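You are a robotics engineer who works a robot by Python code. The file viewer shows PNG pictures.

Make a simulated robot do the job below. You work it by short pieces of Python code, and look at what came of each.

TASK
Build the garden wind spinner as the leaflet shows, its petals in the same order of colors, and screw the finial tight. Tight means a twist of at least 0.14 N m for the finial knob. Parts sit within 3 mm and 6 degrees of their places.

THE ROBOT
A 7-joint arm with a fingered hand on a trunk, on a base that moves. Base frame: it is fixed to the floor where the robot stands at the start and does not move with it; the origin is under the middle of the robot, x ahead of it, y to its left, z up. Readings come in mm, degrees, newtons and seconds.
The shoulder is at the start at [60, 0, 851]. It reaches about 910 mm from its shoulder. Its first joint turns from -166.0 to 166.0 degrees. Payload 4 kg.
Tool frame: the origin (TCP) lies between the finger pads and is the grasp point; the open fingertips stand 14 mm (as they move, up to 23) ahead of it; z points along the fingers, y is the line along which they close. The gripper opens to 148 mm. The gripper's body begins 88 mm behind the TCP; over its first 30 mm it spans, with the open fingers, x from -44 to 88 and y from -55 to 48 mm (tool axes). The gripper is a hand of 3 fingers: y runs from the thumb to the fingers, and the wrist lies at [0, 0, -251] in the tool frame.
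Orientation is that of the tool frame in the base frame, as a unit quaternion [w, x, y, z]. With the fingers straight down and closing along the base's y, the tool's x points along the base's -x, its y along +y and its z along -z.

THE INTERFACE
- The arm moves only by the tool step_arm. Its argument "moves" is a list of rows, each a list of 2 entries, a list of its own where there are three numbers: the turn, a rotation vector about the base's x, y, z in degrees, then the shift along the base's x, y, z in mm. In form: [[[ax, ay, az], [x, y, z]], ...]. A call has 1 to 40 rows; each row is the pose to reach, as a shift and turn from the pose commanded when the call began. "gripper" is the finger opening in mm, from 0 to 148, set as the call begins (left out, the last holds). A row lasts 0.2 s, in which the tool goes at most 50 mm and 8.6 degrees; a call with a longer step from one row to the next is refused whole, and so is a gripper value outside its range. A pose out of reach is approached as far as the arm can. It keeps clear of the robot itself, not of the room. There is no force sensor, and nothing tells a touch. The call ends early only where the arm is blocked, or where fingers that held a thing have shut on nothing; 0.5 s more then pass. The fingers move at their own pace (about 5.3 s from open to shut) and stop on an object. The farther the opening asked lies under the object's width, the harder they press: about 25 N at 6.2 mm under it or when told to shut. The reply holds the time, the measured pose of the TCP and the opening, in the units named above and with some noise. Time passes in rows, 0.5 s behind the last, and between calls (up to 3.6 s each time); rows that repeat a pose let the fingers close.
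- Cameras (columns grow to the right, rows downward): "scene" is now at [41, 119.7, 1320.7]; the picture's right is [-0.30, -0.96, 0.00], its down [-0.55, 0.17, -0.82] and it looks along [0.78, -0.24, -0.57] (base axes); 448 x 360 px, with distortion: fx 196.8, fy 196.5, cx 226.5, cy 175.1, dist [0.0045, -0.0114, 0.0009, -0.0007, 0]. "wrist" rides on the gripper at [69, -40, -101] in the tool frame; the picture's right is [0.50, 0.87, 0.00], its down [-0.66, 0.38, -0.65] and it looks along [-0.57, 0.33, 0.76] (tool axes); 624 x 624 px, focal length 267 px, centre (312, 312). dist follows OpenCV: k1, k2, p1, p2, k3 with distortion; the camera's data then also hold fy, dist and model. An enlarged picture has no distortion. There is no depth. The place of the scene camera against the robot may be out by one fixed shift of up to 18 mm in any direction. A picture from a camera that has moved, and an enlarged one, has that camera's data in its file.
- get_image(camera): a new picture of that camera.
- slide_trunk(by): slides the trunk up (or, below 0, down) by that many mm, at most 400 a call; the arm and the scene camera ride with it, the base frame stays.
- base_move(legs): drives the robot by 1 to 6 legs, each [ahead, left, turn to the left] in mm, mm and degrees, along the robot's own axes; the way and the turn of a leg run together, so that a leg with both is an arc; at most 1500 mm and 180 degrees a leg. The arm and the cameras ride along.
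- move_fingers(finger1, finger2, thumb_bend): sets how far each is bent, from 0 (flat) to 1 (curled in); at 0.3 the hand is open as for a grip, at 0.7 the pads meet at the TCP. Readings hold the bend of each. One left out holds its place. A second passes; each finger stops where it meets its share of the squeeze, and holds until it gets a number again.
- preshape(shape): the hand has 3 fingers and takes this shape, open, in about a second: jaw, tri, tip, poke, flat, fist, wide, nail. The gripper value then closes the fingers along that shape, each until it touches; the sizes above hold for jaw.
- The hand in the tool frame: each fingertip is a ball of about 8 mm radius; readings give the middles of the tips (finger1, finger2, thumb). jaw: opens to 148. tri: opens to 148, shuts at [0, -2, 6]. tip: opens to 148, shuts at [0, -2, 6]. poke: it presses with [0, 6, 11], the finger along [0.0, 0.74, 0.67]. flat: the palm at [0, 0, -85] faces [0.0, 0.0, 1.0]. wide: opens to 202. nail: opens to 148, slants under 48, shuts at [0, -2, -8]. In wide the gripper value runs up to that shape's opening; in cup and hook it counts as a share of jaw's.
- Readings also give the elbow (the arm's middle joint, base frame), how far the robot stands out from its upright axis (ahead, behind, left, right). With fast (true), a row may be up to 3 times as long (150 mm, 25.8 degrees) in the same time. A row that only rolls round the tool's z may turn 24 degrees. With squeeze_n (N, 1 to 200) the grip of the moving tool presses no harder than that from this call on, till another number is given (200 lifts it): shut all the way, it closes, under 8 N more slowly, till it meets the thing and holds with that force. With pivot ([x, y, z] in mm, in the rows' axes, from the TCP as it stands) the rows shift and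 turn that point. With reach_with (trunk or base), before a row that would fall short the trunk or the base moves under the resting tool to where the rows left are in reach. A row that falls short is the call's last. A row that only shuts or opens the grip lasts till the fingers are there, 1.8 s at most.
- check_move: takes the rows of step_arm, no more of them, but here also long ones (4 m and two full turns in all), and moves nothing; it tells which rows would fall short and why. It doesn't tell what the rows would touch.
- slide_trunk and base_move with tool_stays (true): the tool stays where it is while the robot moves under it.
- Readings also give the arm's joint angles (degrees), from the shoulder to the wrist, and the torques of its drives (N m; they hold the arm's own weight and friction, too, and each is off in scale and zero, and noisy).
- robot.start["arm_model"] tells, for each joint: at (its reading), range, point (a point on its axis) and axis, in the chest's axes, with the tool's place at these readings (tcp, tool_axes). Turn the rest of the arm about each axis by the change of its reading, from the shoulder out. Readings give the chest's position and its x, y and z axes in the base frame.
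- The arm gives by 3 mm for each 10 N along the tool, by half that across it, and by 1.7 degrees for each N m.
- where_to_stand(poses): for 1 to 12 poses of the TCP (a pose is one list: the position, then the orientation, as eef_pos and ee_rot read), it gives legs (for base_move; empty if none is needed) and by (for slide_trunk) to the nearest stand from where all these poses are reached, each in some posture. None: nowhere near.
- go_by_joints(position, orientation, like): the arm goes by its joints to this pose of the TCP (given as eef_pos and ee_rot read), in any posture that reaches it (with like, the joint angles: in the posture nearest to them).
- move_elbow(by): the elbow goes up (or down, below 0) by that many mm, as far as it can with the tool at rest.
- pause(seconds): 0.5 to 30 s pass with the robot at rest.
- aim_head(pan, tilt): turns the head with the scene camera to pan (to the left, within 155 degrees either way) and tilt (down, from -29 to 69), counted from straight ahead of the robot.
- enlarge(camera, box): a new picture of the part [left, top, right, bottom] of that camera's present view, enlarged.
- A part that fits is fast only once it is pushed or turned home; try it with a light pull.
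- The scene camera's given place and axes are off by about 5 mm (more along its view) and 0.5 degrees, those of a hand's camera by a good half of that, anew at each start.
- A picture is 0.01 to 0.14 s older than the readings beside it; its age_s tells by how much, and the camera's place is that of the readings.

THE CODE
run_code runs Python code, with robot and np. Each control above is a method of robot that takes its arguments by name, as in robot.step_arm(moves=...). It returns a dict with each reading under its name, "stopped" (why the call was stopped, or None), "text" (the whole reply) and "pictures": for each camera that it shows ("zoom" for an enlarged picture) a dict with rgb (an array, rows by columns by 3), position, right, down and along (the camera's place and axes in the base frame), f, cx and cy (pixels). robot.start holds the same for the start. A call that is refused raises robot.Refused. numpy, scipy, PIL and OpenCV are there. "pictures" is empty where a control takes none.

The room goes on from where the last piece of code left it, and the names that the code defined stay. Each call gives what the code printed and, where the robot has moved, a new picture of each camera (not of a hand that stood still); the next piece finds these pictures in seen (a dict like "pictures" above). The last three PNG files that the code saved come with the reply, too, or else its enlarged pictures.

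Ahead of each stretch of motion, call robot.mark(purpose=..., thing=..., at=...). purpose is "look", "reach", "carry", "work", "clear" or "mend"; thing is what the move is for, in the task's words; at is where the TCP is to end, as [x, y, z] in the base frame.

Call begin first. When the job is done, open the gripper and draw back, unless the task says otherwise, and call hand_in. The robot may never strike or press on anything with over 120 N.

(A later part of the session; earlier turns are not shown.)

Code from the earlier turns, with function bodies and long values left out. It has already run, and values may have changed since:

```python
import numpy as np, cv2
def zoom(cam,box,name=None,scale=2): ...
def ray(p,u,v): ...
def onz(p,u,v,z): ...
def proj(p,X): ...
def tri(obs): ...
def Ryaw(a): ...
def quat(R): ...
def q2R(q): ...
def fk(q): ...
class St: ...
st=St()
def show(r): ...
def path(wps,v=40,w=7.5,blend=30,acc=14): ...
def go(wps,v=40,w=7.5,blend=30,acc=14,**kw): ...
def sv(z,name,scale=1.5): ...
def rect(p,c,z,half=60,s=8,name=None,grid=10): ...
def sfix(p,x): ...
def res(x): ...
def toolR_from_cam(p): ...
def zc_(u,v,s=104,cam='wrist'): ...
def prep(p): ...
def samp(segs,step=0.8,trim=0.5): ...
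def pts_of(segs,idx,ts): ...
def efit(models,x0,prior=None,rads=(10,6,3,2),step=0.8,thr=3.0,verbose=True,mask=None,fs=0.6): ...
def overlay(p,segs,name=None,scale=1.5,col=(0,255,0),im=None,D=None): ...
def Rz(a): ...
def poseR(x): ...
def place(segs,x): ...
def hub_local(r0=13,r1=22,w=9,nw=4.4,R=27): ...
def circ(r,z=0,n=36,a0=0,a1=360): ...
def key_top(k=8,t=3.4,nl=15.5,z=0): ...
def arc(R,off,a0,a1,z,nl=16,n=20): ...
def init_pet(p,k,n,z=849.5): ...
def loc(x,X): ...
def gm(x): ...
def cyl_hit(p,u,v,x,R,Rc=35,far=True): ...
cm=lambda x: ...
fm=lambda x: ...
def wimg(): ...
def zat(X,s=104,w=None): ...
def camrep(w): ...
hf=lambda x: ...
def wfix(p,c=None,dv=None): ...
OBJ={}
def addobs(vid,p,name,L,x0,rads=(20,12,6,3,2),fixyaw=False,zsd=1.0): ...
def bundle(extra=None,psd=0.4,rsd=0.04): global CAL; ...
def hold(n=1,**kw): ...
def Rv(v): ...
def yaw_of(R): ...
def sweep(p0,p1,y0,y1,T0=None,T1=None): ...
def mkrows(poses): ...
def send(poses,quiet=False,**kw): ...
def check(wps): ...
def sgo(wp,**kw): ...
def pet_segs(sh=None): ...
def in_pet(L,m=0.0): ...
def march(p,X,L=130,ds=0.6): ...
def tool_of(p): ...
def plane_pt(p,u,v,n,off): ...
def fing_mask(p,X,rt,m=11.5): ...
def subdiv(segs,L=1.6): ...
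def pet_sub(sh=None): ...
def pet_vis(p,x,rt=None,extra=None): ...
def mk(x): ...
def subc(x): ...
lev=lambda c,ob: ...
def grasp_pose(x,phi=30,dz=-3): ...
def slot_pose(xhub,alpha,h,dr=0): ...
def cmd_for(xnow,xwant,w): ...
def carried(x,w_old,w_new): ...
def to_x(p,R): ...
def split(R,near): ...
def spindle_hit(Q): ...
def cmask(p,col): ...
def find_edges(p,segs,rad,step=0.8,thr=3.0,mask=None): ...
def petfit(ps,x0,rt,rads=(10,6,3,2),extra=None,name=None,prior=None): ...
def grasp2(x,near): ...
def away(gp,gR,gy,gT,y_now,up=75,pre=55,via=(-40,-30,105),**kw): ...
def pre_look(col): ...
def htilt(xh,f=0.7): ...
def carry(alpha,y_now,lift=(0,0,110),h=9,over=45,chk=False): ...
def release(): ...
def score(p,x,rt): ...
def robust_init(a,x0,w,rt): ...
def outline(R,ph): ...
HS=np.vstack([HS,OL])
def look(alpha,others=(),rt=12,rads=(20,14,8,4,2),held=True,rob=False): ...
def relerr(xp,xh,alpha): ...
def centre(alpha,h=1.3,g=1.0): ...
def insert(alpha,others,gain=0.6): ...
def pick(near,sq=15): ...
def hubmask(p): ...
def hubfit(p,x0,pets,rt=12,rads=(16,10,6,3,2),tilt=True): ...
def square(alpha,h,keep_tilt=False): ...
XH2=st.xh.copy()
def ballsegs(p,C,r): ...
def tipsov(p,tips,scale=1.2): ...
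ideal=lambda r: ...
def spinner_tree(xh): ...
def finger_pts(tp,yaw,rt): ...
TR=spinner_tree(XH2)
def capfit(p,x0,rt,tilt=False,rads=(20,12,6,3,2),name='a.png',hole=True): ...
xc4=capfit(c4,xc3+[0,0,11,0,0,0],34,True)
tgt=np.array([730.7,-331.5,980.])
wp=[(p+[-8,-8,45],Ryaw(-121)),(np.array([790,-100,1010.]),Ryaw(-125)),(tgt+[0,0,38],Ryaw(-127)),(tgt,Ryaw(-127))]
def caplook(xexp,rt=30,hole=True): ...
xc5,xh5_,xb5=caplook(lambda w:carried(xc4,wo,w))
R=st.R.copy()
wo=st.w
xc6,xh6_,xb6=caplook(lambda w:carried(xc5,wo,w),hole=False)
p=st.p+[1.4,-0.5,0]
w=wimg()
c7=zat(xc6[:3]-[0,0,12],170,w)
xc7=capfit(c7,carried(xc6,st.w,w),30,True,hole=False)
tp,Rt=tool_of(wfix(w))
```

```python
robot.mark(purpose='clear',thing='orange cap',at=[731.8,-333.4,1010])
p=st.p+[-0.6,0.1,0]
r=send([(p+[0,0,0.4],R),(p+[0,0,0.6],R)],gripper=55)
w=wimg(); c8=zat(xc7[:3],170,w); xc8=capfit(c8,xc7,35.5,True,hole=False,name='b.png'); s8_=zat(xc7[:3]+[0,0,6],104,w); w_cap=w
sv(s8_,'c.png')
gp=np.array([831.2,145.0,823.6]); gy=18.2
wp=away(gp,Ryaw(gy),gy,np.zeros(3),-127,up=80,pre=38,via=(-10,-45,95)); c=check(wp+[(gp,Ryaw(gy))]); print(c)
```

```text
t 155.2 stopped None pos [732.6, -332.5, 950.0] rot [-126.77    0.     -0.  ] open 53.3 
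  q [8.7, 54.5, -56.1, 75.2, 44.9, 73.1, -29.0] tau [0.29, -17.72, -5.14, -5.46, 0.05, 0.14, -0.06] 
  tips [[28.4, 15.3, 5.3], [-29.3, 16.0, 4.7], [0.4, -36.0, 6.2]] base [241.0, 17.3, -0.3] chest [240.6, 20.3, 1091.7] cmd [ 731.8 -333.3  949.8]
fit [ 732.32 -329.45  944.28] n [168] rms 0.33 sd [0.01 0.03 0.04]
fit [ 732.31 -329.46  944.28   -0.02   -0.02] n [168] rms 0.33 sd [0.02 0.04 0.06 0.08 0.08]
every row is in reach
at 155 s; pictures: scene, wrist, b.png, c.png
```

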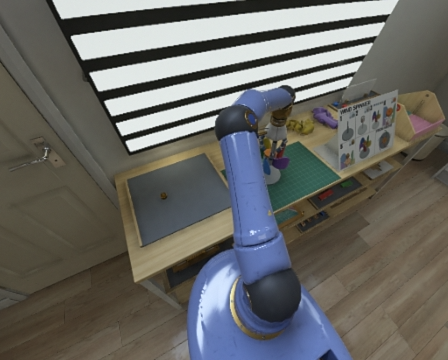

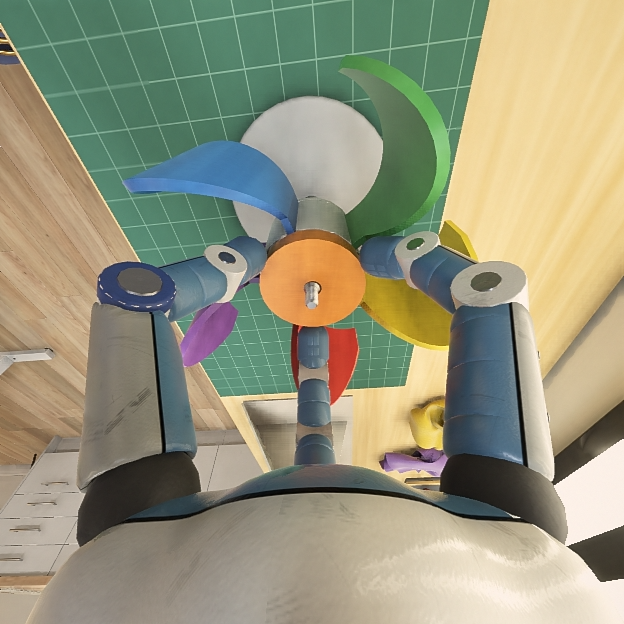

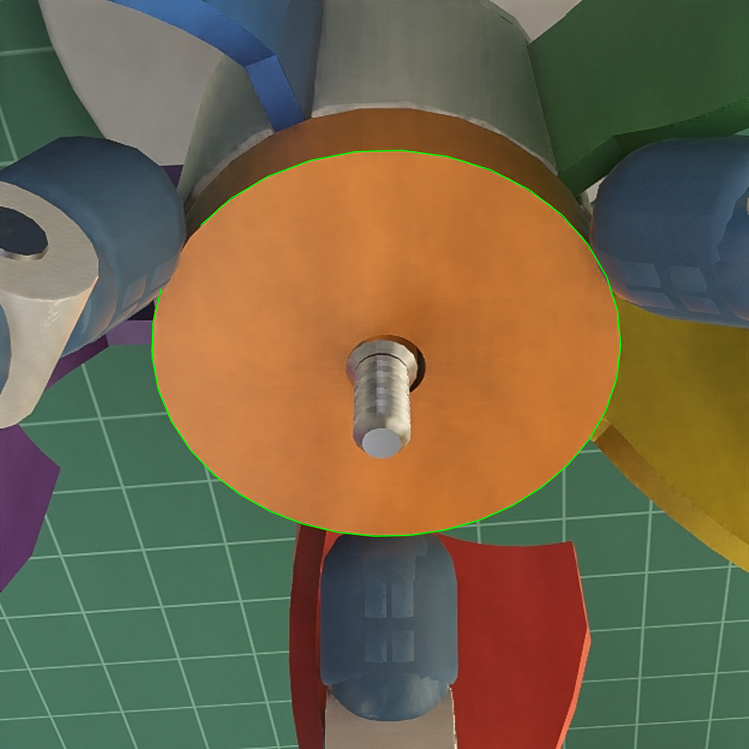

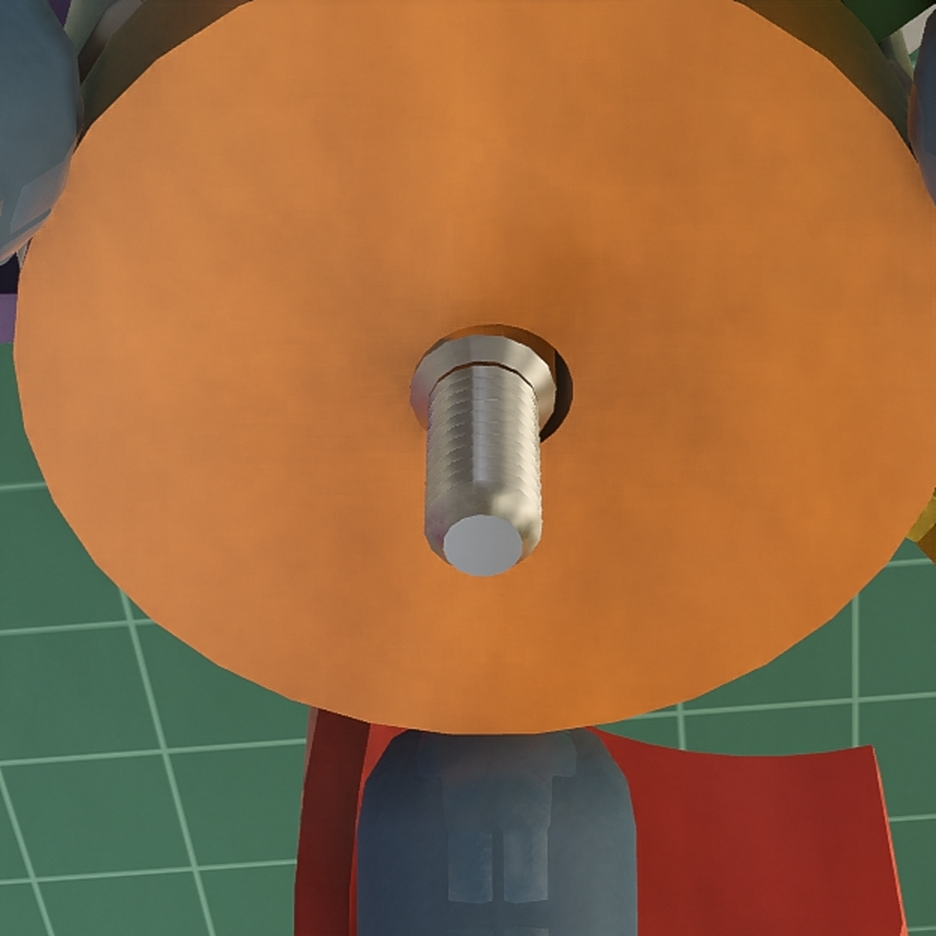

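```python
q=wfix(s8_)
for z in (956,957,958): print(z,onz(q,483/1.5,545/1.5,z)[:2]-xc8[:2])
for z in (944,944.5): print(z,onz(q,484/1.5,392/1.5,z)[:2]-xc8[:2])
p0_=st.p.copy(); st.p=p0_+[0,0,4]
wp=away(gp,Ryaw(gy),gy,np.zeros(3),-127,up=76,pre=38,via=(-10,-45,95)); ps=path(wp,v=42,w=8.2,acc=11); st.p=p0_
ps=[(p0_+[0,0,1],R),(p0_+[0,0,4],R)]+ps
robot.mark(purpose='reach',thing='finial',at=[831.2,147,823.6])
r=send(ps,gripper=58.5)
FINL=circ(13.98,0,12)
def fin_model(x,q,rt):
    S_=subdiv(FINL,1.8); i=S_[:,0].astype(int); T=np.stack([pts_of(FINL,i,S_[:,1]),pts_of(FINL,i,S_[:,2])],1)
    V=np.array([[FINL[k,0]+[0,0,-FH*j/5],FINL[k,0]+[0,0,-FH*(j+1)/5]] for k in range(12) for j in range(5)])
    L=np.vstack([T,T-[0,0,FH],V,circ(FR,FT,8)]); X=place(L,x).mean(1); Q=loc(np.array(x),march(q,X,50,0.4))
    rr=np.hypot(Q[...,0],Q[...,1]); an=np.arctan2(Q[...,1],Q[...,0])%(np.pi/6)-np.pi/12
    hit=((rr*np.cos(an)<13.45)&(Q[...,2]<0)&(Q[...,2]>-FH))|((Q[...,2]>=0)&(rr<np.interp(Q[...,2],[0,5,8,FT-0.3,FT-0.2],[12.8,12,10,2,0])))
    v=~hit.any(1)&fing_mask(q,X,rt,10); return L[v]
FH,FT,FR=13.9,16.2,1.95
def finfit(p,x0,rt,tilt=False,rads=(20,12,6,3,2),name='a.png',prior=None):
    q=wfix(p); x=np.r_[np.array(x0,float),0,0][:6]; t=x[4:].copy()
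    L=fin_model(x,q,rt); x[:4]=efit([(q,lambda y:place(L,np.r_[y,t]))],x[:4],rads=rads,verbose=False)
    L=fin_model(x,q,rt)
    if tilt: x=efit([(q,lambda y:place(L,y))],x,rads=(6,3,2),prior=prior)
    else: x[:4]=efit([(q,lambda y:place(L,np.r_[y,t]))],x[:4],rads=(3,2))
    overlay(q,place(L,x),name,1.3); return x
w=wimg(); camrep(w); f1=zat(OBJ['fin'][:3],104,w); xf1=finfit(f1,OBJ['fin'],37); tp,Rt=tool_of(wfix(w)); print(tp,xf1[:3]-tp)
zoom('scene',[230,132,305,192],'b.png',2)
```

```text
956 [-0.65 -1.16]
957 [-0.55 -0.35]
958 [-0.46  0.46]
944 [-0.47 -0.16]
944.5 [-0.42  0.2 ]
t 161.1 stopped None pos [830.0, 146.5, 860.7] rot [18.19 -0.1   0.13] open 57.2 
  q [-29.0, 50.3, -24.5, 82.1, 23.8, 52.8, -110.4] tau [0.24, -19.16, -2.53, -6.17, 0.12, -0.05, -0.05] 
  tips [[31.1, 18.0, 6.0], [-31.8, 18.0, 5.8], [0.1, -36.6, 5.8]] base [241.0, 17.4, -0.3] chest [240.6, 19.2, 1091.4] cmd [831.2 145.  861.6]
cam in cmd tool [  69.23  -37.35 -102.2 ] rot err [ 0.13 -0.06 -0.09]
fit [830.04 146.56 821.61 213.15] n [139] rms 0.26 sd [0.02 0.03 0.09 0.17]
[829.   146.75 861.56] [  1.04  -0.2  -39.94]
at 161 s; pictures: scene, wrist, a.png, b.png
```

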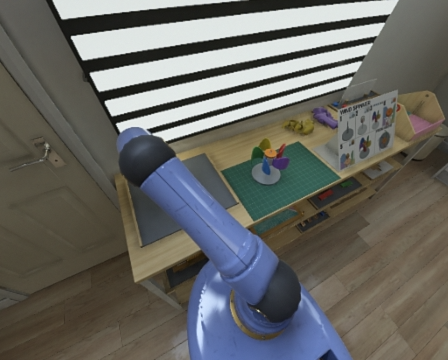

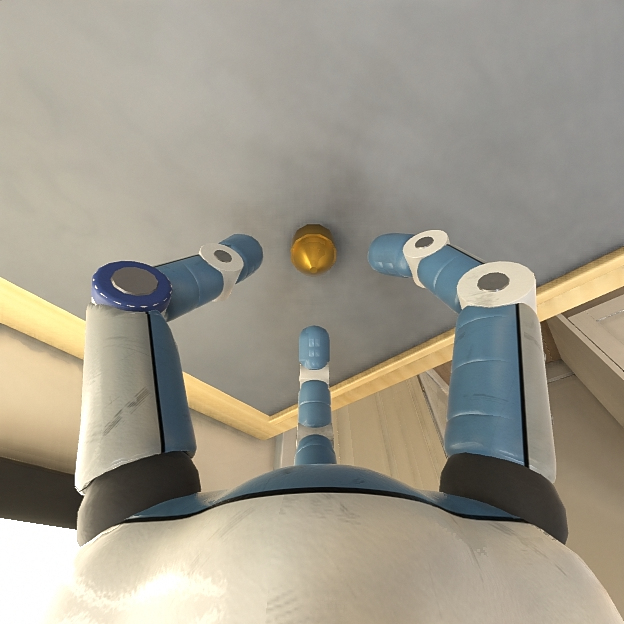

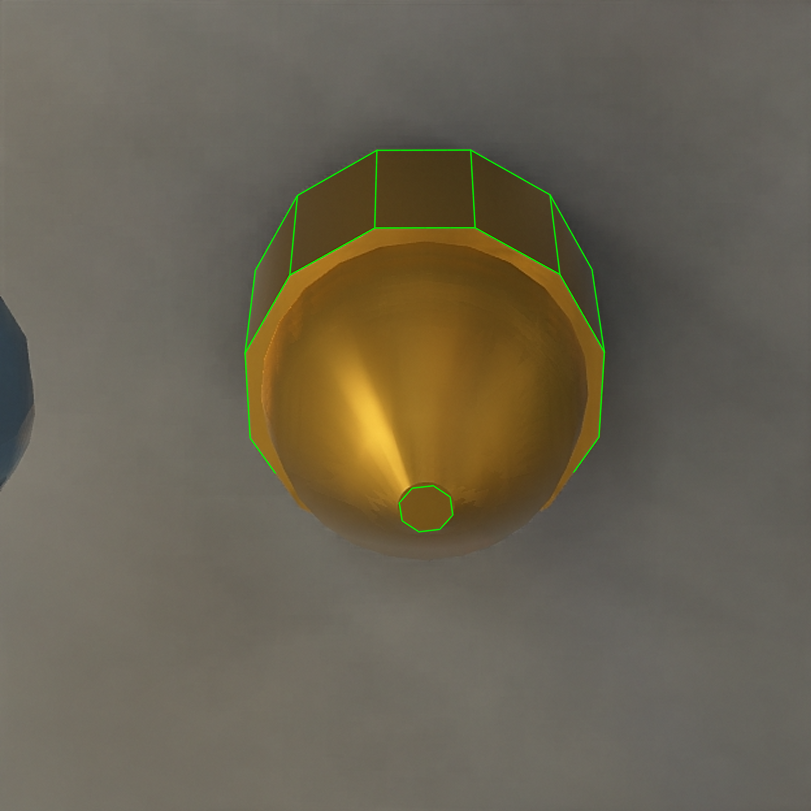

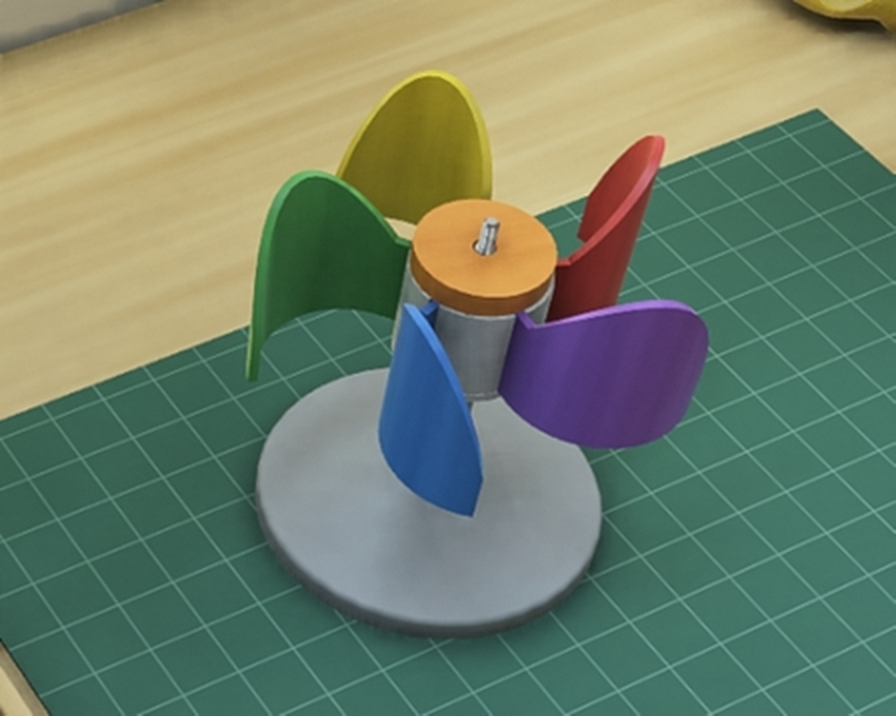

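```python
R=st.R.copy(); p=st.p+[1.0,-0.2,0]
r=send([(p+[0,0,-d],R) for d in (5,15,25,32,36,37.3)],gripper=35,quiet=True)
w=wimg(); f2=zat(xf1[:3],104,w); xf2=finfit(f2,xf1,25.5,name='b.png'); tp,Rt=tool_of(wfix(w)); print(tp,xf2[:3]-tp)
d=xf2[:3]-tp
r=send([(st.p+[d[0]*0.7,d[1]*0.7,0],R)]*4,gripper=18,squeeze_n=18)
w=wimg(); f3=zat(xf1[:3],104,w); xf3=finfit(f3,xf2,20,True); tp,Rt=tool_of(wfix(w)); print(tp,xf3[:3]-tp); st.w=w
```

```text
fit [830.46 146.51 821.6  213.27] n [130] rms 0.28 sd [0.02 0.03 0.06 0.16]
[830.25 146.63 824.04] [ 0.21 -0.12 -2.43]
t 164.4 stopped None pos [831.9, 145.5, 823.9] rot [18.19 -0.1   0.13] open 25.0 
  q [-27.7, 54.0, -22.6, 82.1, 24.6, 48.8, -110.9] tau [0.21, -19.46, -2.61, -6.41, 0.08, 0.04, -0.07] 
  tips [[16.0, 9.0, 4.9], [-14.7, 9.7, 5.1], [0.5, -19.7, 5.9]] base [241.0, 17.4, -0.3] chest [240.7, 19.2, 1091.4] cmd [832.35 144.71 824.3 ]
fit [830.04 145.42 822.28 212.91   1.31  -0.24] n [62] rms 0.31 sd [0.03 0.04 0.09 0.22 0.1  0.1 ]
[830.19 146.65 824.07] [-0.15 -1.23 -1.79]
at 164 s; pictures: scene, wrist, b.png, a.png
```

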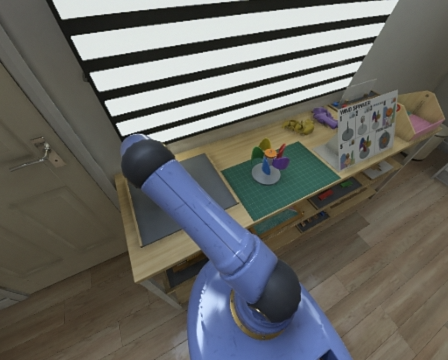

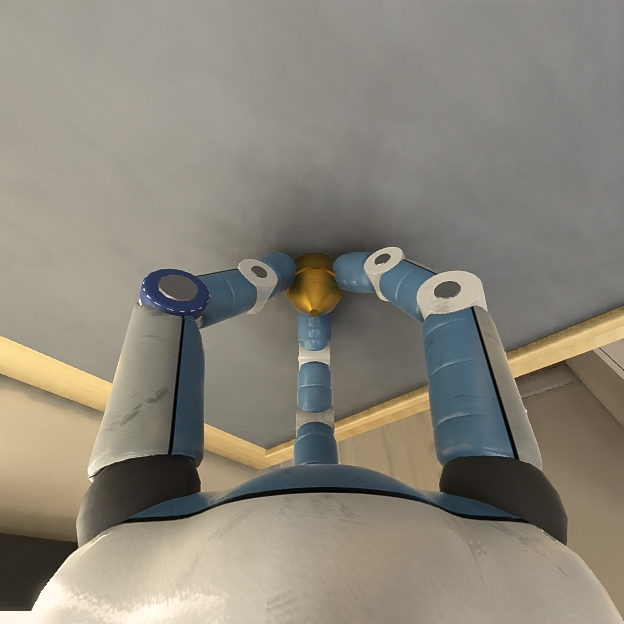

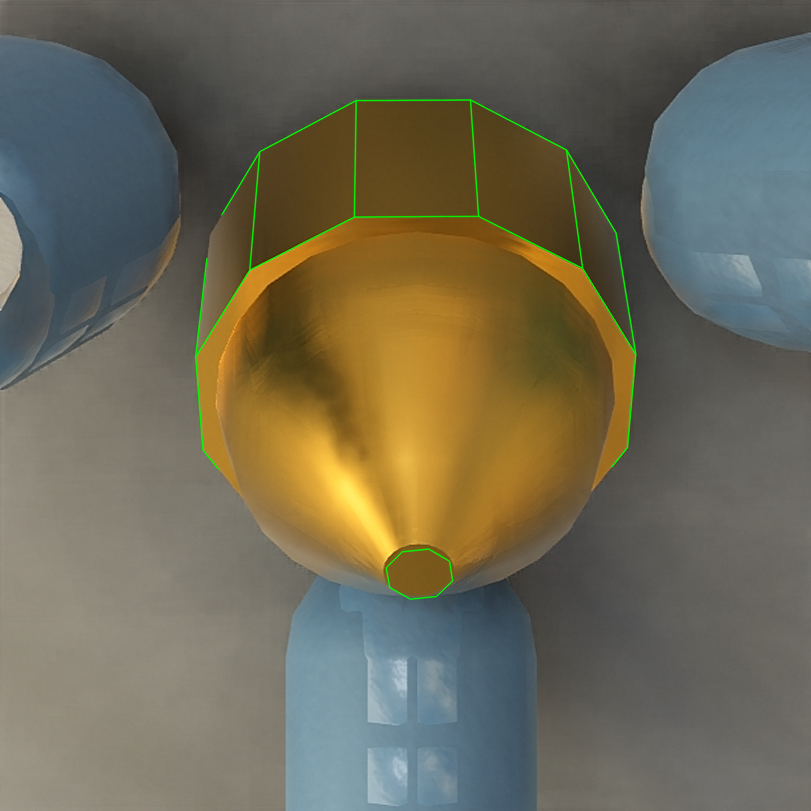

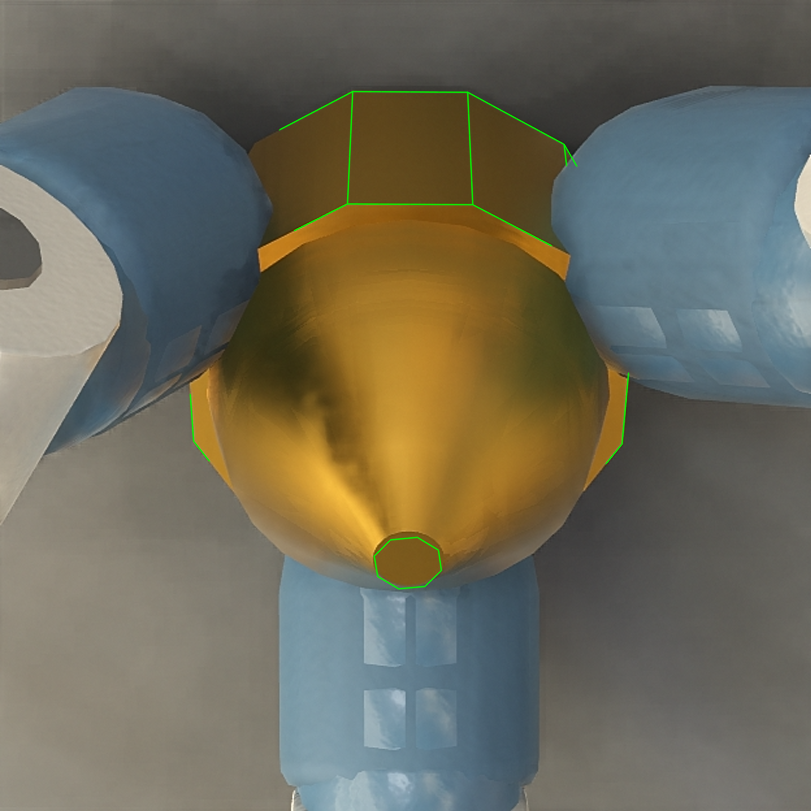

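```python
y=efit([(wfix(f2),lambda y:place(circ(y[0],y[1],12),xf2)),(wfix(f1),lambda y:place(circ(y[0],y[1],12),xf1))],[FR,FT],rads=(5,3,2),step=0.3)
FR,FT=y[0]*1.02,y[1]
xf3=finfit(f3,xf3,20,True,rads=(4,2))
robot.mark(purpose='carry',thing='finial',at=[731,-330.5,972])
want=np.r_[731.0,-330.3,957.5+28+FH,xf3[3],0,0]
tgt,Rn=cmd_for(xf3,want,st.w); print(tgt,split(Rn,18))
p=st.p.copy()
wp=[(p+[0,0,50],R),(np.array([770,-170,1012.]),Rn),(tgt+[0,0,12],Rn),(tgt,Rn)]
print(check(wp+sweep(tgt-[0,0,30],tgt-[0,0,35],18,-290)))
r=sgo(wp,v=38,acc=9,blend=30)
w=wimg(); camrep(w); xe=carried(xf3,st.w,w); f4=zat(xe[:3],104,w); xf4=finfit(f4,xe,20,True); st.w=w
c9=zat([731,-330,944],130,w); sv(c9,'b.png'); tp,Rt=tool_of(wfix(w)); print(tp,xf4[:3]-tp)
```

```text
fit [ 2.06 15.91] n [36, 36] rms 0.28 sd [0.01 0.01]
fit [830.05 145.45 822.23 212.86   1.31  -0.32] n [76] rms 0.30 sd [0.03 0.04 0.08 0.21 0.07 0.07]
[ 733.31 -330.99 1001.44] (np.float64(18.2), array([ 1.14,  0.71, -0.  ]))
every row is in reach
every row is in reach
t 168.7 stopped None pos [731.7, -331.5, 1001.1] rot [18.06  0.39 -1.22] open 25.3 
  q [19.8, 42.1, -32.1, 72.0, 20.8, 71.2, -159.7] tau [-0.52, -18.67, -2.9, -7.32, 0.03, -0.08, -0.09] 
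  tips [[16.0, 9.0, 4.9], [-16.0, 8.4, 5.7], [0.5, -19.7, 5.9]] base [241.0, 17.4, -0.3] chest [240.7, 18.9, 1090.9] cmd [ 733.31 -330.99 1001.44]
cam in cmd tool [  68.76  -38.21 -102.87] rot err [ 0.12  0.14 -0.02]
fit [ 731.25 -330.73 1000.2  -146.87   -1.22    0.32] n [75] rms 0.28 sd [0.03 0.03 0.08 0.2  0.07 0.07]
[ 731.39 -329.84 1001.87] [-0.14 -0.89 -1.67]
at 169 s; pictures: scene, wrist, a.png, b.png
```

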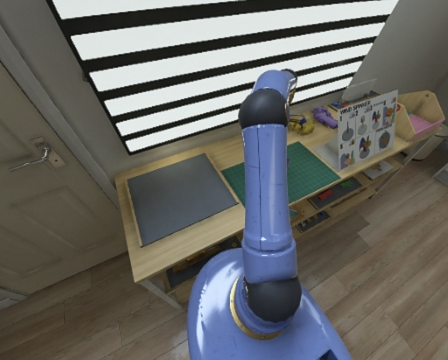

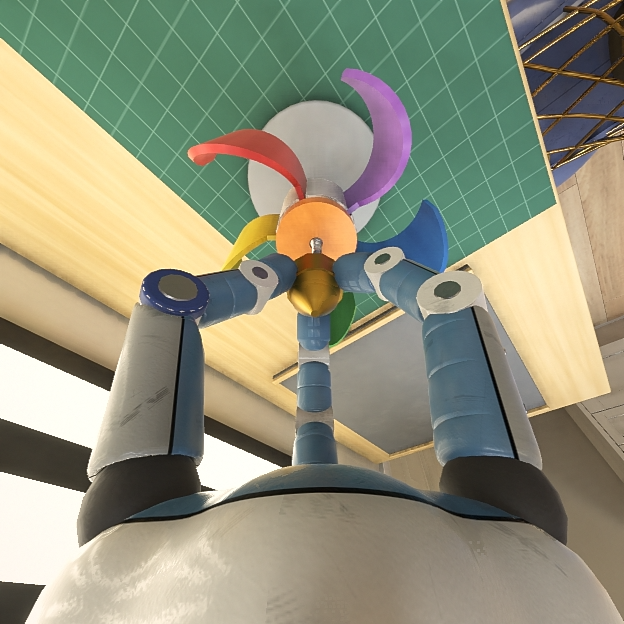

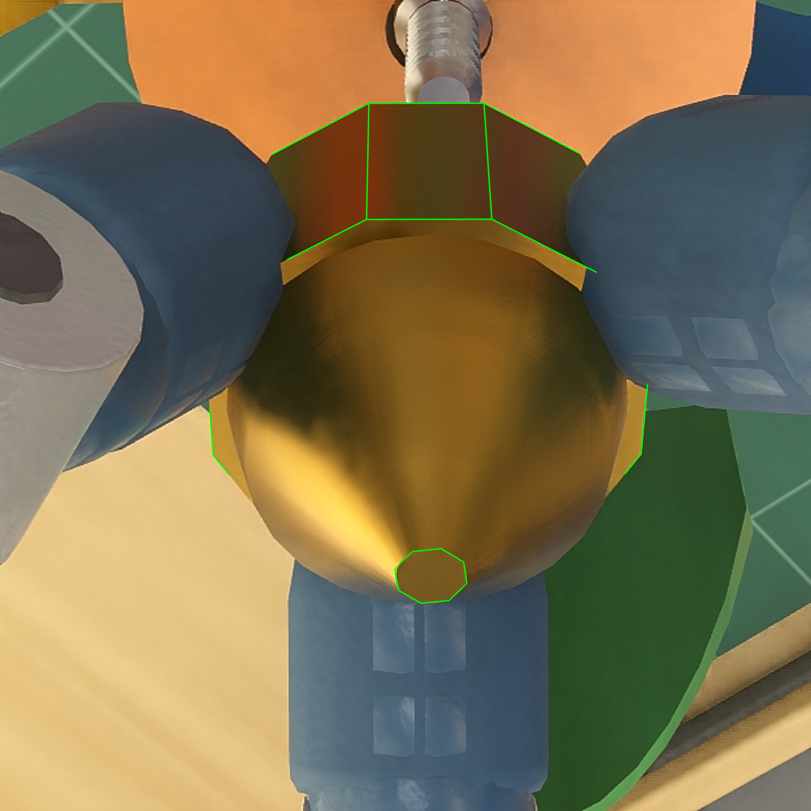

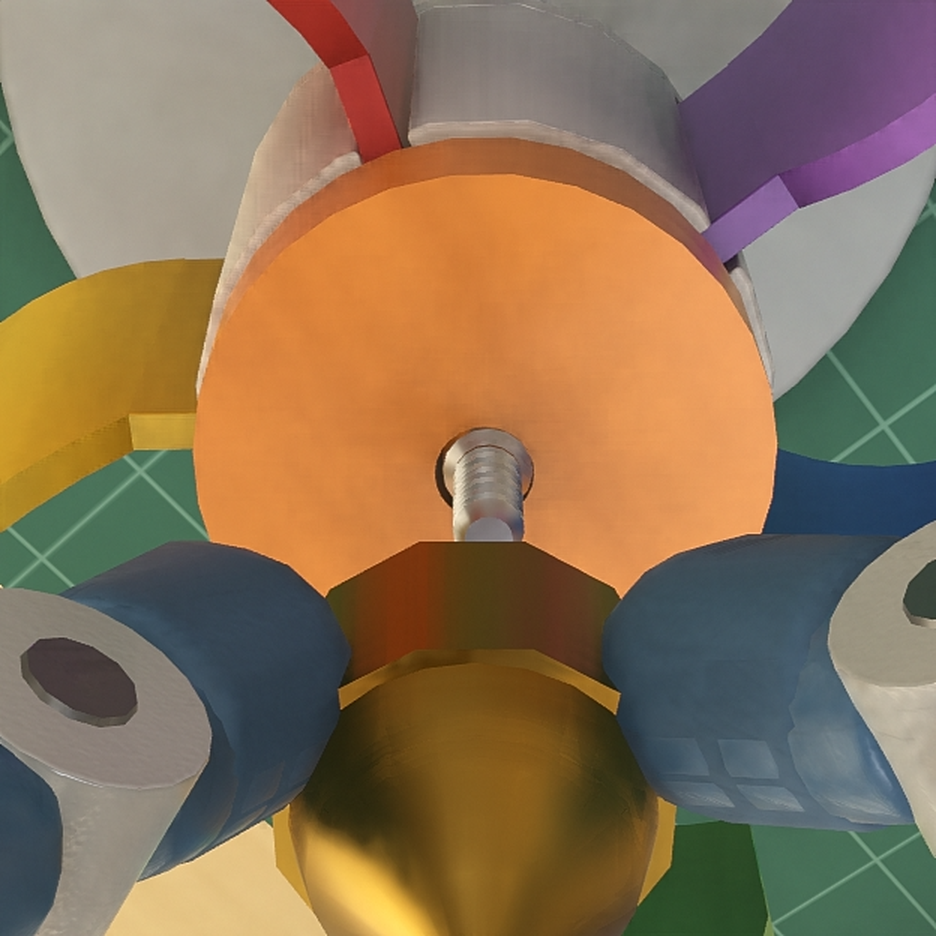

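```python
def capref(p,x0,xf,rt,name='b.png'):
    q=wfix(p); L=np.vstack([circ(25.95,0,72),circ(25.95,-10,72)]); x=np.array(x0[:3],float)
    X=place(L,[*x,0]).mean(1); Q=march(q,X,120,0.8)
    v=fing_mask(q,X,rt,10.5)&~((np.hypot(Q[...,0]-xf[0],Q[...,1]-xf[1])<14.6)&(Q[...,2]<xf[2]+12)&(Q[...,2]>xf[2]-14.5)).any(1)
    v&=~((np.hypot(Q[...,0]-x[0],Q[...,1]-x[1])<25.9)&(Q[...,2]<x[2]-0.1)).any(1)
    x=efit([(q,lambda x:place(L[v],[*x,0]))],x,rads=(14,8,4,2)); overlay(q,place(L[v],[*x,0]),name,1.1); return x
SPO=np.array([-0.48,-0.1,12.9])
xc9=capref(c9,[731,-330,944.8],xf4,20); print(onz(wfix(c9),489/1.5,537/1.5,xc9[2]+12.9)-xc9)
def flook(rt=20,held=True):
    w=wimg(); xe=carried(st.xf,st.w,w) if held else st.xf; f=zat(xe[:3],104,w); c=zat(st.xc,150 if st.p[2]>970 else 165,w)
    xf=finfit(f,xe,rt,True); xc=capref(c,st.xc,xf,rt); tp,Rt=tool_of(wfix(w))
    b=xf[:3]+poseR(xf)@[0,0,-FH]; e=b-xc-SPO*[1,1,0]
    print('finial bottom vs spindle axis / cap top',e,'tilt',xf[4:],'in hand',(xf[:3]-tp)@Rt,'yaw vs carried %.1f'%((xf[3]-xe[3]+15)%30-15),'yaw mod30 %.1f'%(xf[3]%30))
    st.w,st.xf,st.xc,st.tp=w,xf,xc,tp; st.fp=(f,c); return e
st.xf,st.xc=xf4,xc9
want=np.r_[xc9+SPO+[0,0,1.5+FH],xf4[3],0,0]; tgt,Rn=cmd_for(xf4,want,st.w); print(tgt,split(Rn,18))
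Rn=Ryaw(18.2)
r=go([(tgt,Rn)],v=10,acc=5)
e=flook()
```

```text
fit [ 730.85 -329.6   945.35] n [135] rms 0.34 sd [0.03 0.03 0.14]
[-0.48 -0.1  12.9 ]
[ 732.42 -330.    974.91] (np.float64(18.199690709506555), array([0.08, 0.02, 0.  ]))
t 170.1 stopped None pos [732.5, -329.6, 974.4] rot [18.19  0.06 -0.36] open 24.9 
  q [20.6, 43.2, -30.6, 74.6, 21.9, 67.8, -160.8] tau [-0.43, -18.62, -2.87, -7.29, 0.06, -0.08, -0.08] 
  tips [[16.0, 9.0, 4.9], [-15.5, 8.9, 5.2], [-0.2, -18.1, 4.8]] base [241.0, 17.4, -0.3] chest [240.6, 19.0, 1090.9] cmd [ 732.42 -330.    974.91]
fit [ 729.22 -329.28  971.7  -146.37   -0.93    0.04] n [74] rms 0.32 sd [0.03 0.04 0.08 0.23 0.08 0.08]
fit [ 729.7  -330.1   944.09] n [107] rms 0.35 sd [0.05 0.06 0.22]
finial bottom vs spindle axis / cap top [-0.02  0.7  13.71] tilt [-0.93  0.04] in hand [ 0.46 -0.66  1.78] yaw vs carried 0.4 yaw mod30 3.6
at 170 s; pictures: scene, wrist, a.png, b.png
```

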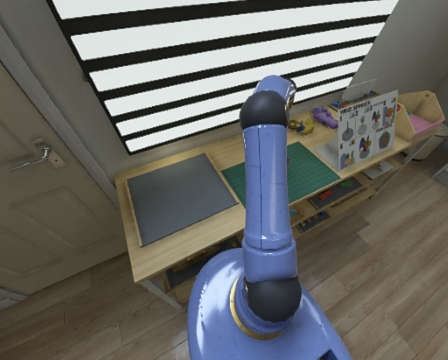

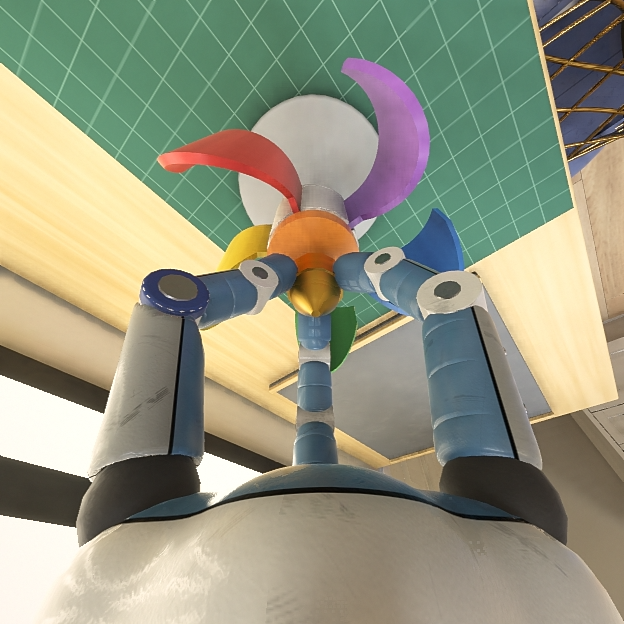

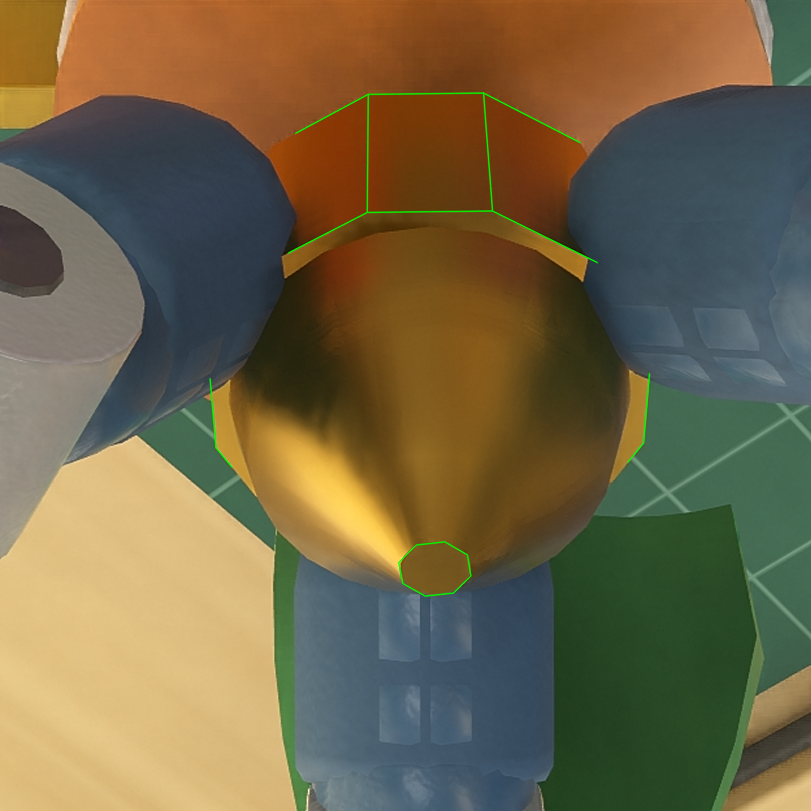

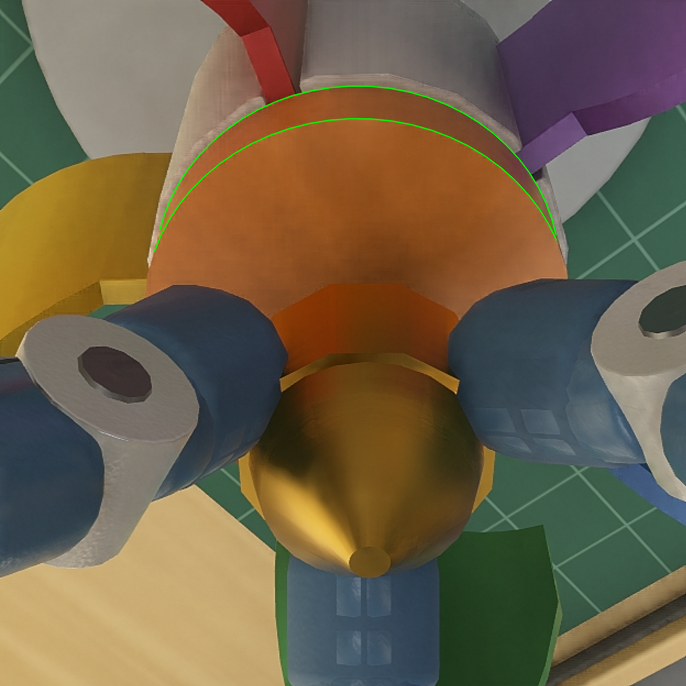

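```python
p=st.p+[0,-0.75,0]
r=send([(p+[0,0,-d],Rn) for d in (0.3,1.5,3,4)])
e=flook()
```

```text
t 171.4 stopped None pos [731.6, -329.3, 971.7] rot [18.19  0.06 -0.36] open 24.9 
  q [20.8, 43.6, -30.4, 74.5, 22.0, 67.4, -160.8] tau [-0.01, -17.95, -2.5, -7.39, 0.15, -0.16, -0.09] 
  tips [[16.0, 9.0, 4.9], [-15.5, 8.9, 5.2], [-0.2, -18.1, 4.8]] base [241.0, 17.4, -0.3] chest [240.6, 19.0, 1090.9] cmd [ 732.42 -330.75  970.91]
fit [ 731.03 -330.71  968.99 -146.2    -1.14   -0.  ] n [73] rms 0.28 sd [0.03 0.04 0.08 0.21 0.07 0.07]
fit [ 731.08 -330.54  944.45] n [109] rms 0.37 sd [0.05 0.06 0.22]
finial bottom vs spindle axis / cap top [ 0.43 -0.34 10.64] tilt [-1.14 -0.  ] in hand [ 0.53 -0.59  1.75] yaw vs carried 0.1 yaw mod30 3.8
at 171 s; pictures: scene, wrist, a.png, b.png
```

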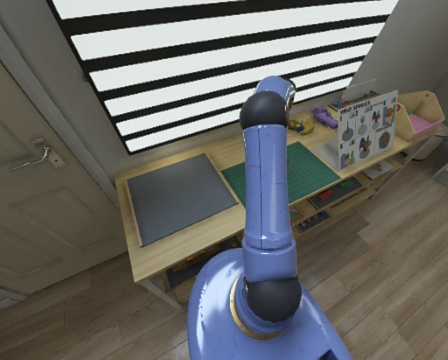

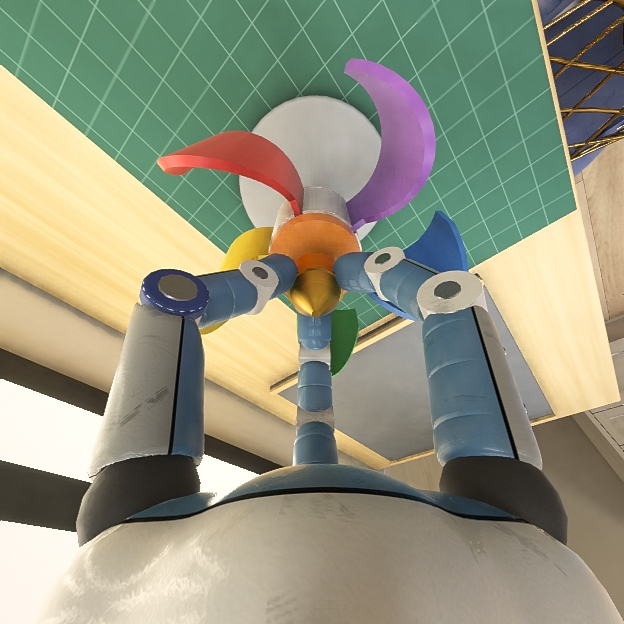

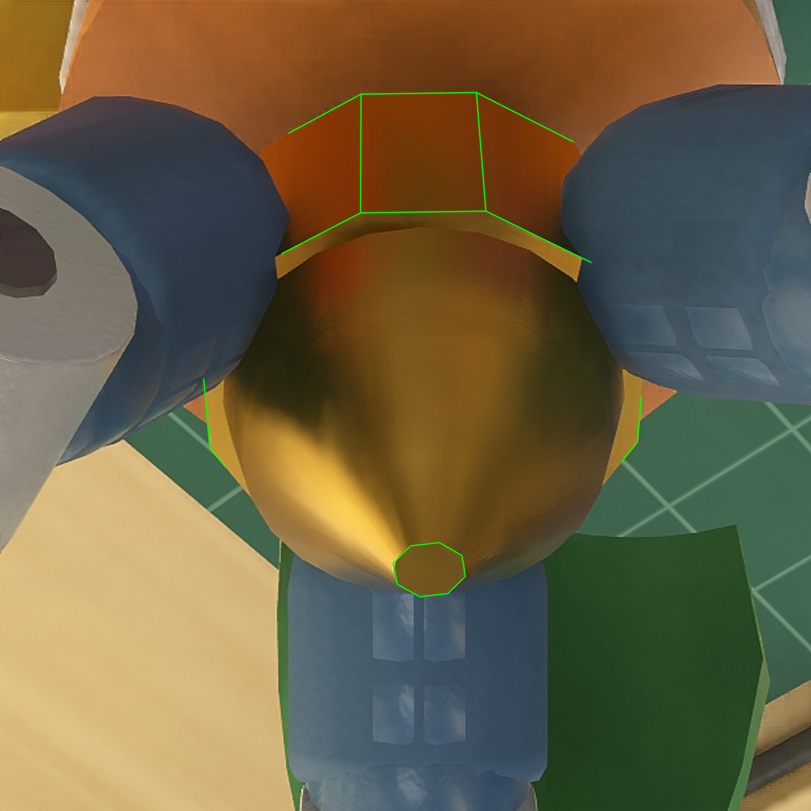

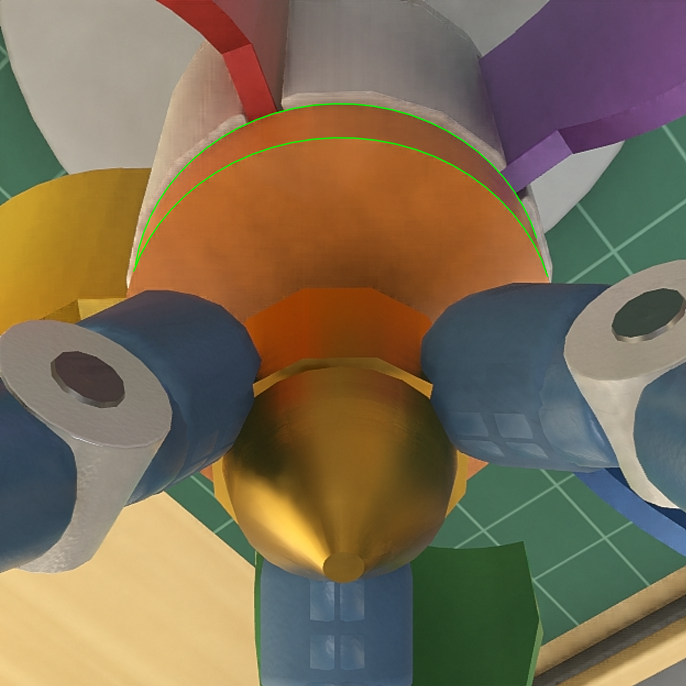

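```python
p=st.p+[-0.3,0.2,0]
r=send([(p+[0,0,-d],Rn) for d in (1.2,2.5)])
e=flook()
```

```text
t 172.1 stopped None pos [731.9, -330.2, 968.3] rot [18.19  0.06 -0.36] open 24.9 
  q [20.9, 43.8, -30.3, 74.7, 22.0, 67.1, -160.9] tau [-0.07, -18.14, -2.61, -7.5, 0.11, -0.16, -0.06] 
  tips [[16.0, 9.0, 4.9], [-15.5, 8.9, 5.2], [-0.2, -18.1, 4.8]] base [241.0, 17.4, -0.3] chest [240.6, 19.0, 1090.9] cmd [ 732.12 -330.55  968.41]
fit [ 730.23 -329.52  965.32 -146.37   -1.16    0.03] n [73] rms 0.30 sd [0.03 0.04 0.08 0.22 0.07 0.07]
fit [ 730.29 -329.31  943.43] n [108] rms 0.33 sd [0.04 0.05 0.16]
finial bottom vs spindle axis / cap top [ 0.41 -0.39  7.99] tilt [-1.16  0.03] in hand [ 0.55 -0.6   1.73] yaw vs carried -0.1 yaw mod30 3.6
at 172 s; pictures: scene, wrist, a.png, b.png
```

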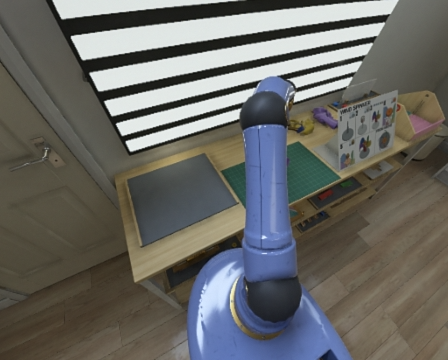

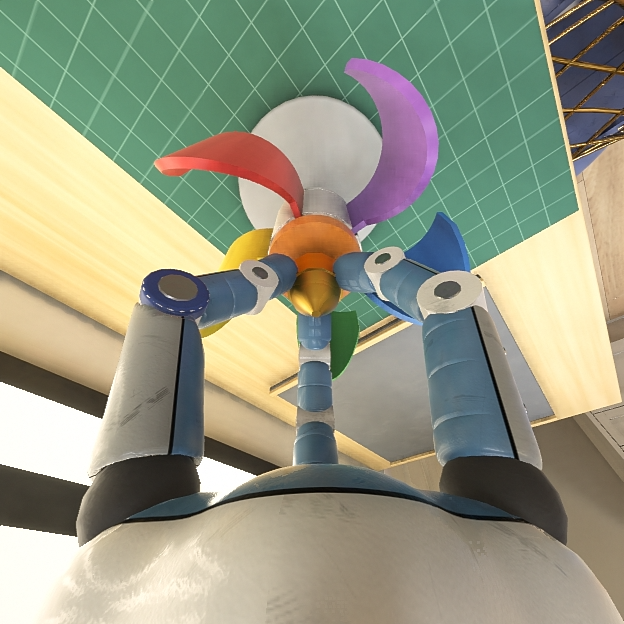

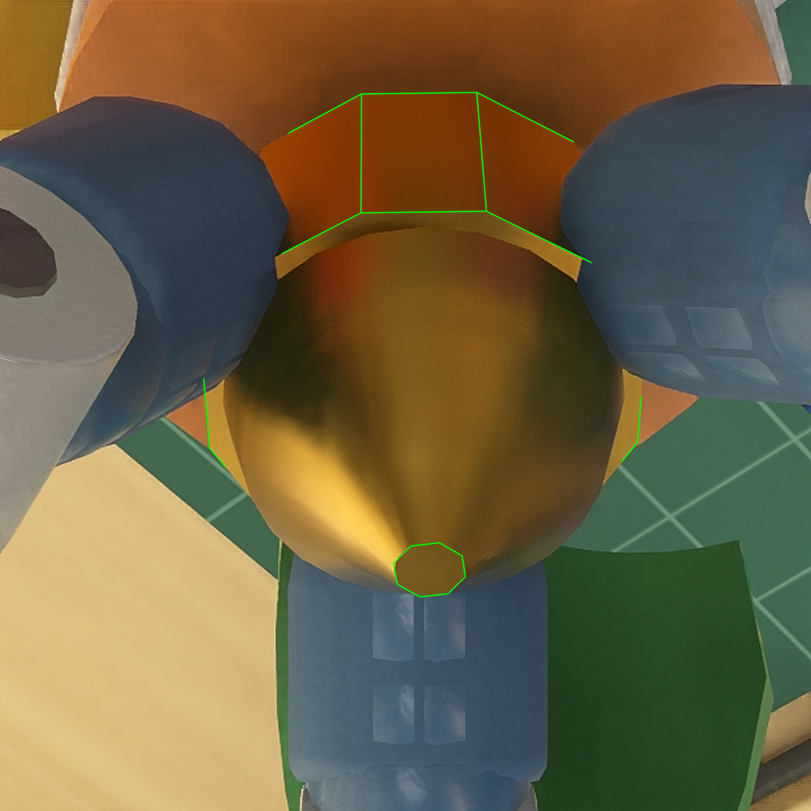

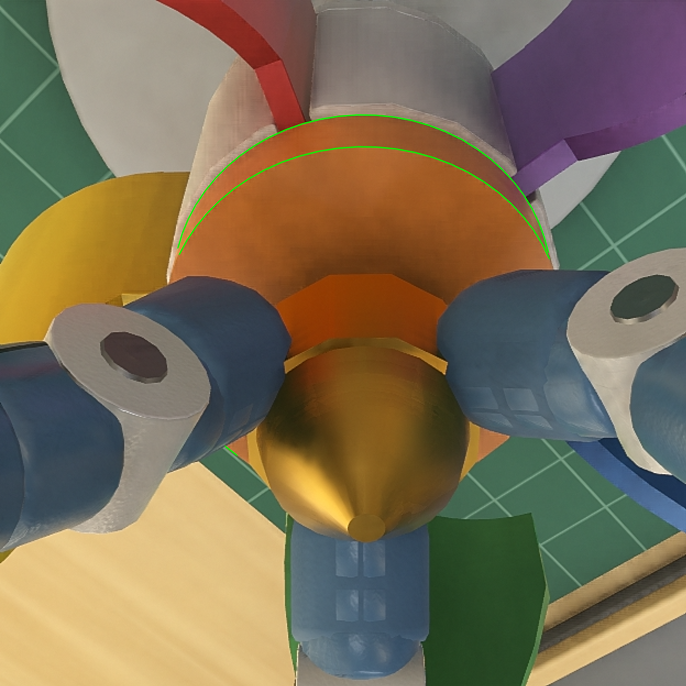

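```python
Z0=st.p[2]-e[2]
for i in range(3):
    p=st.p+([-0.2,0.15,0] if i==0 else [0,0,0])
    r=send([(p+[0,0,-d],Rn) for d in (1.3,2.6)])
    e=flook(); lag=e[2]-(st.p[2]-Z0); print('lag',lag)
    if lag>0.9: break
```

```text
t 172.7 stopped None pos [730.4, -329.6, 967.3] rot [18.19  0.06 -0.36] open 25.0 
  q [20.9, 43.9, -30.2, 74.9, 22.1, 66.8, -160.9] tau [0.06, -17.82, -2.23, -7.68, 0.35, -0.42, -0.12] 
  tips [[16.0, 9.0, 4.9], [-15.5, 8.9, 5.2], [-0.2, -18.1, 4.8]] base [241.0, 17.4, -0.3] chest [240.5, 19.0, 1090.9] cmd [ 731.92 -330.4   965.81]
fit [ 730.92 -330.8   964.52 -145.94   -0.21    0.15] n [71] rms 0.27 sd [0.03 0.04 0.08 0.21 0.07 0.07]
fit [ 731.62 -330.47  944.83] n [110] rms 0.32 sd [0.03 0.04 0.13]
finial bottom vs spindle axis / cap top [-0.26 -0.28  5.79] tilt [-0.21  0.15] in hand [ 0.7  -0.62  1.84] yaw vs carried 0.4 yaw mod30 4.1
lag 0.40045038244466014
t 173.2 stopped None pos [730.3, -329.6, 966.8] rot [18.19 -0.05 -0.34] open 25.0 
  q [21.0, 43.9, -30.2, 74.9, 22.1, 66.7, -161.0] tau [0.19, -15.04, -1.72, -5.63, 0.18, -0.37, -0.14] 
  tips [[16.0, 9.0, 4.9], [-15.5, 8.9, 5.2], [-0.2, -18.1, 4.8]] base [241.0, 17.4, -0.3] chest [240.4, 19.2, 1091.0] cmd [ 731.92 -330.4   963.21]
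fit [ 730.92 -330.79  964.54 -145.92   -0.18    0.13] n [76] rms 0.28 sd [0.03 0.03 0.07 0.21 0.07 0.07]
fit [ 731.61 -330.48  944.89] n [107] rms 0.31 sd [0.03 0.03 0.11]
finial bottom vs spindle axis / cap top [-0.24 -0.26  5.74] tilt [-0.18  0.13] in hand [ 0.68 -0.59  1.44] yaw vs carried 0.0 yaw mod30 4.1
lag 2.958160076379272
at 173 s; pictures: scene, wrist, a.png, b.png
```

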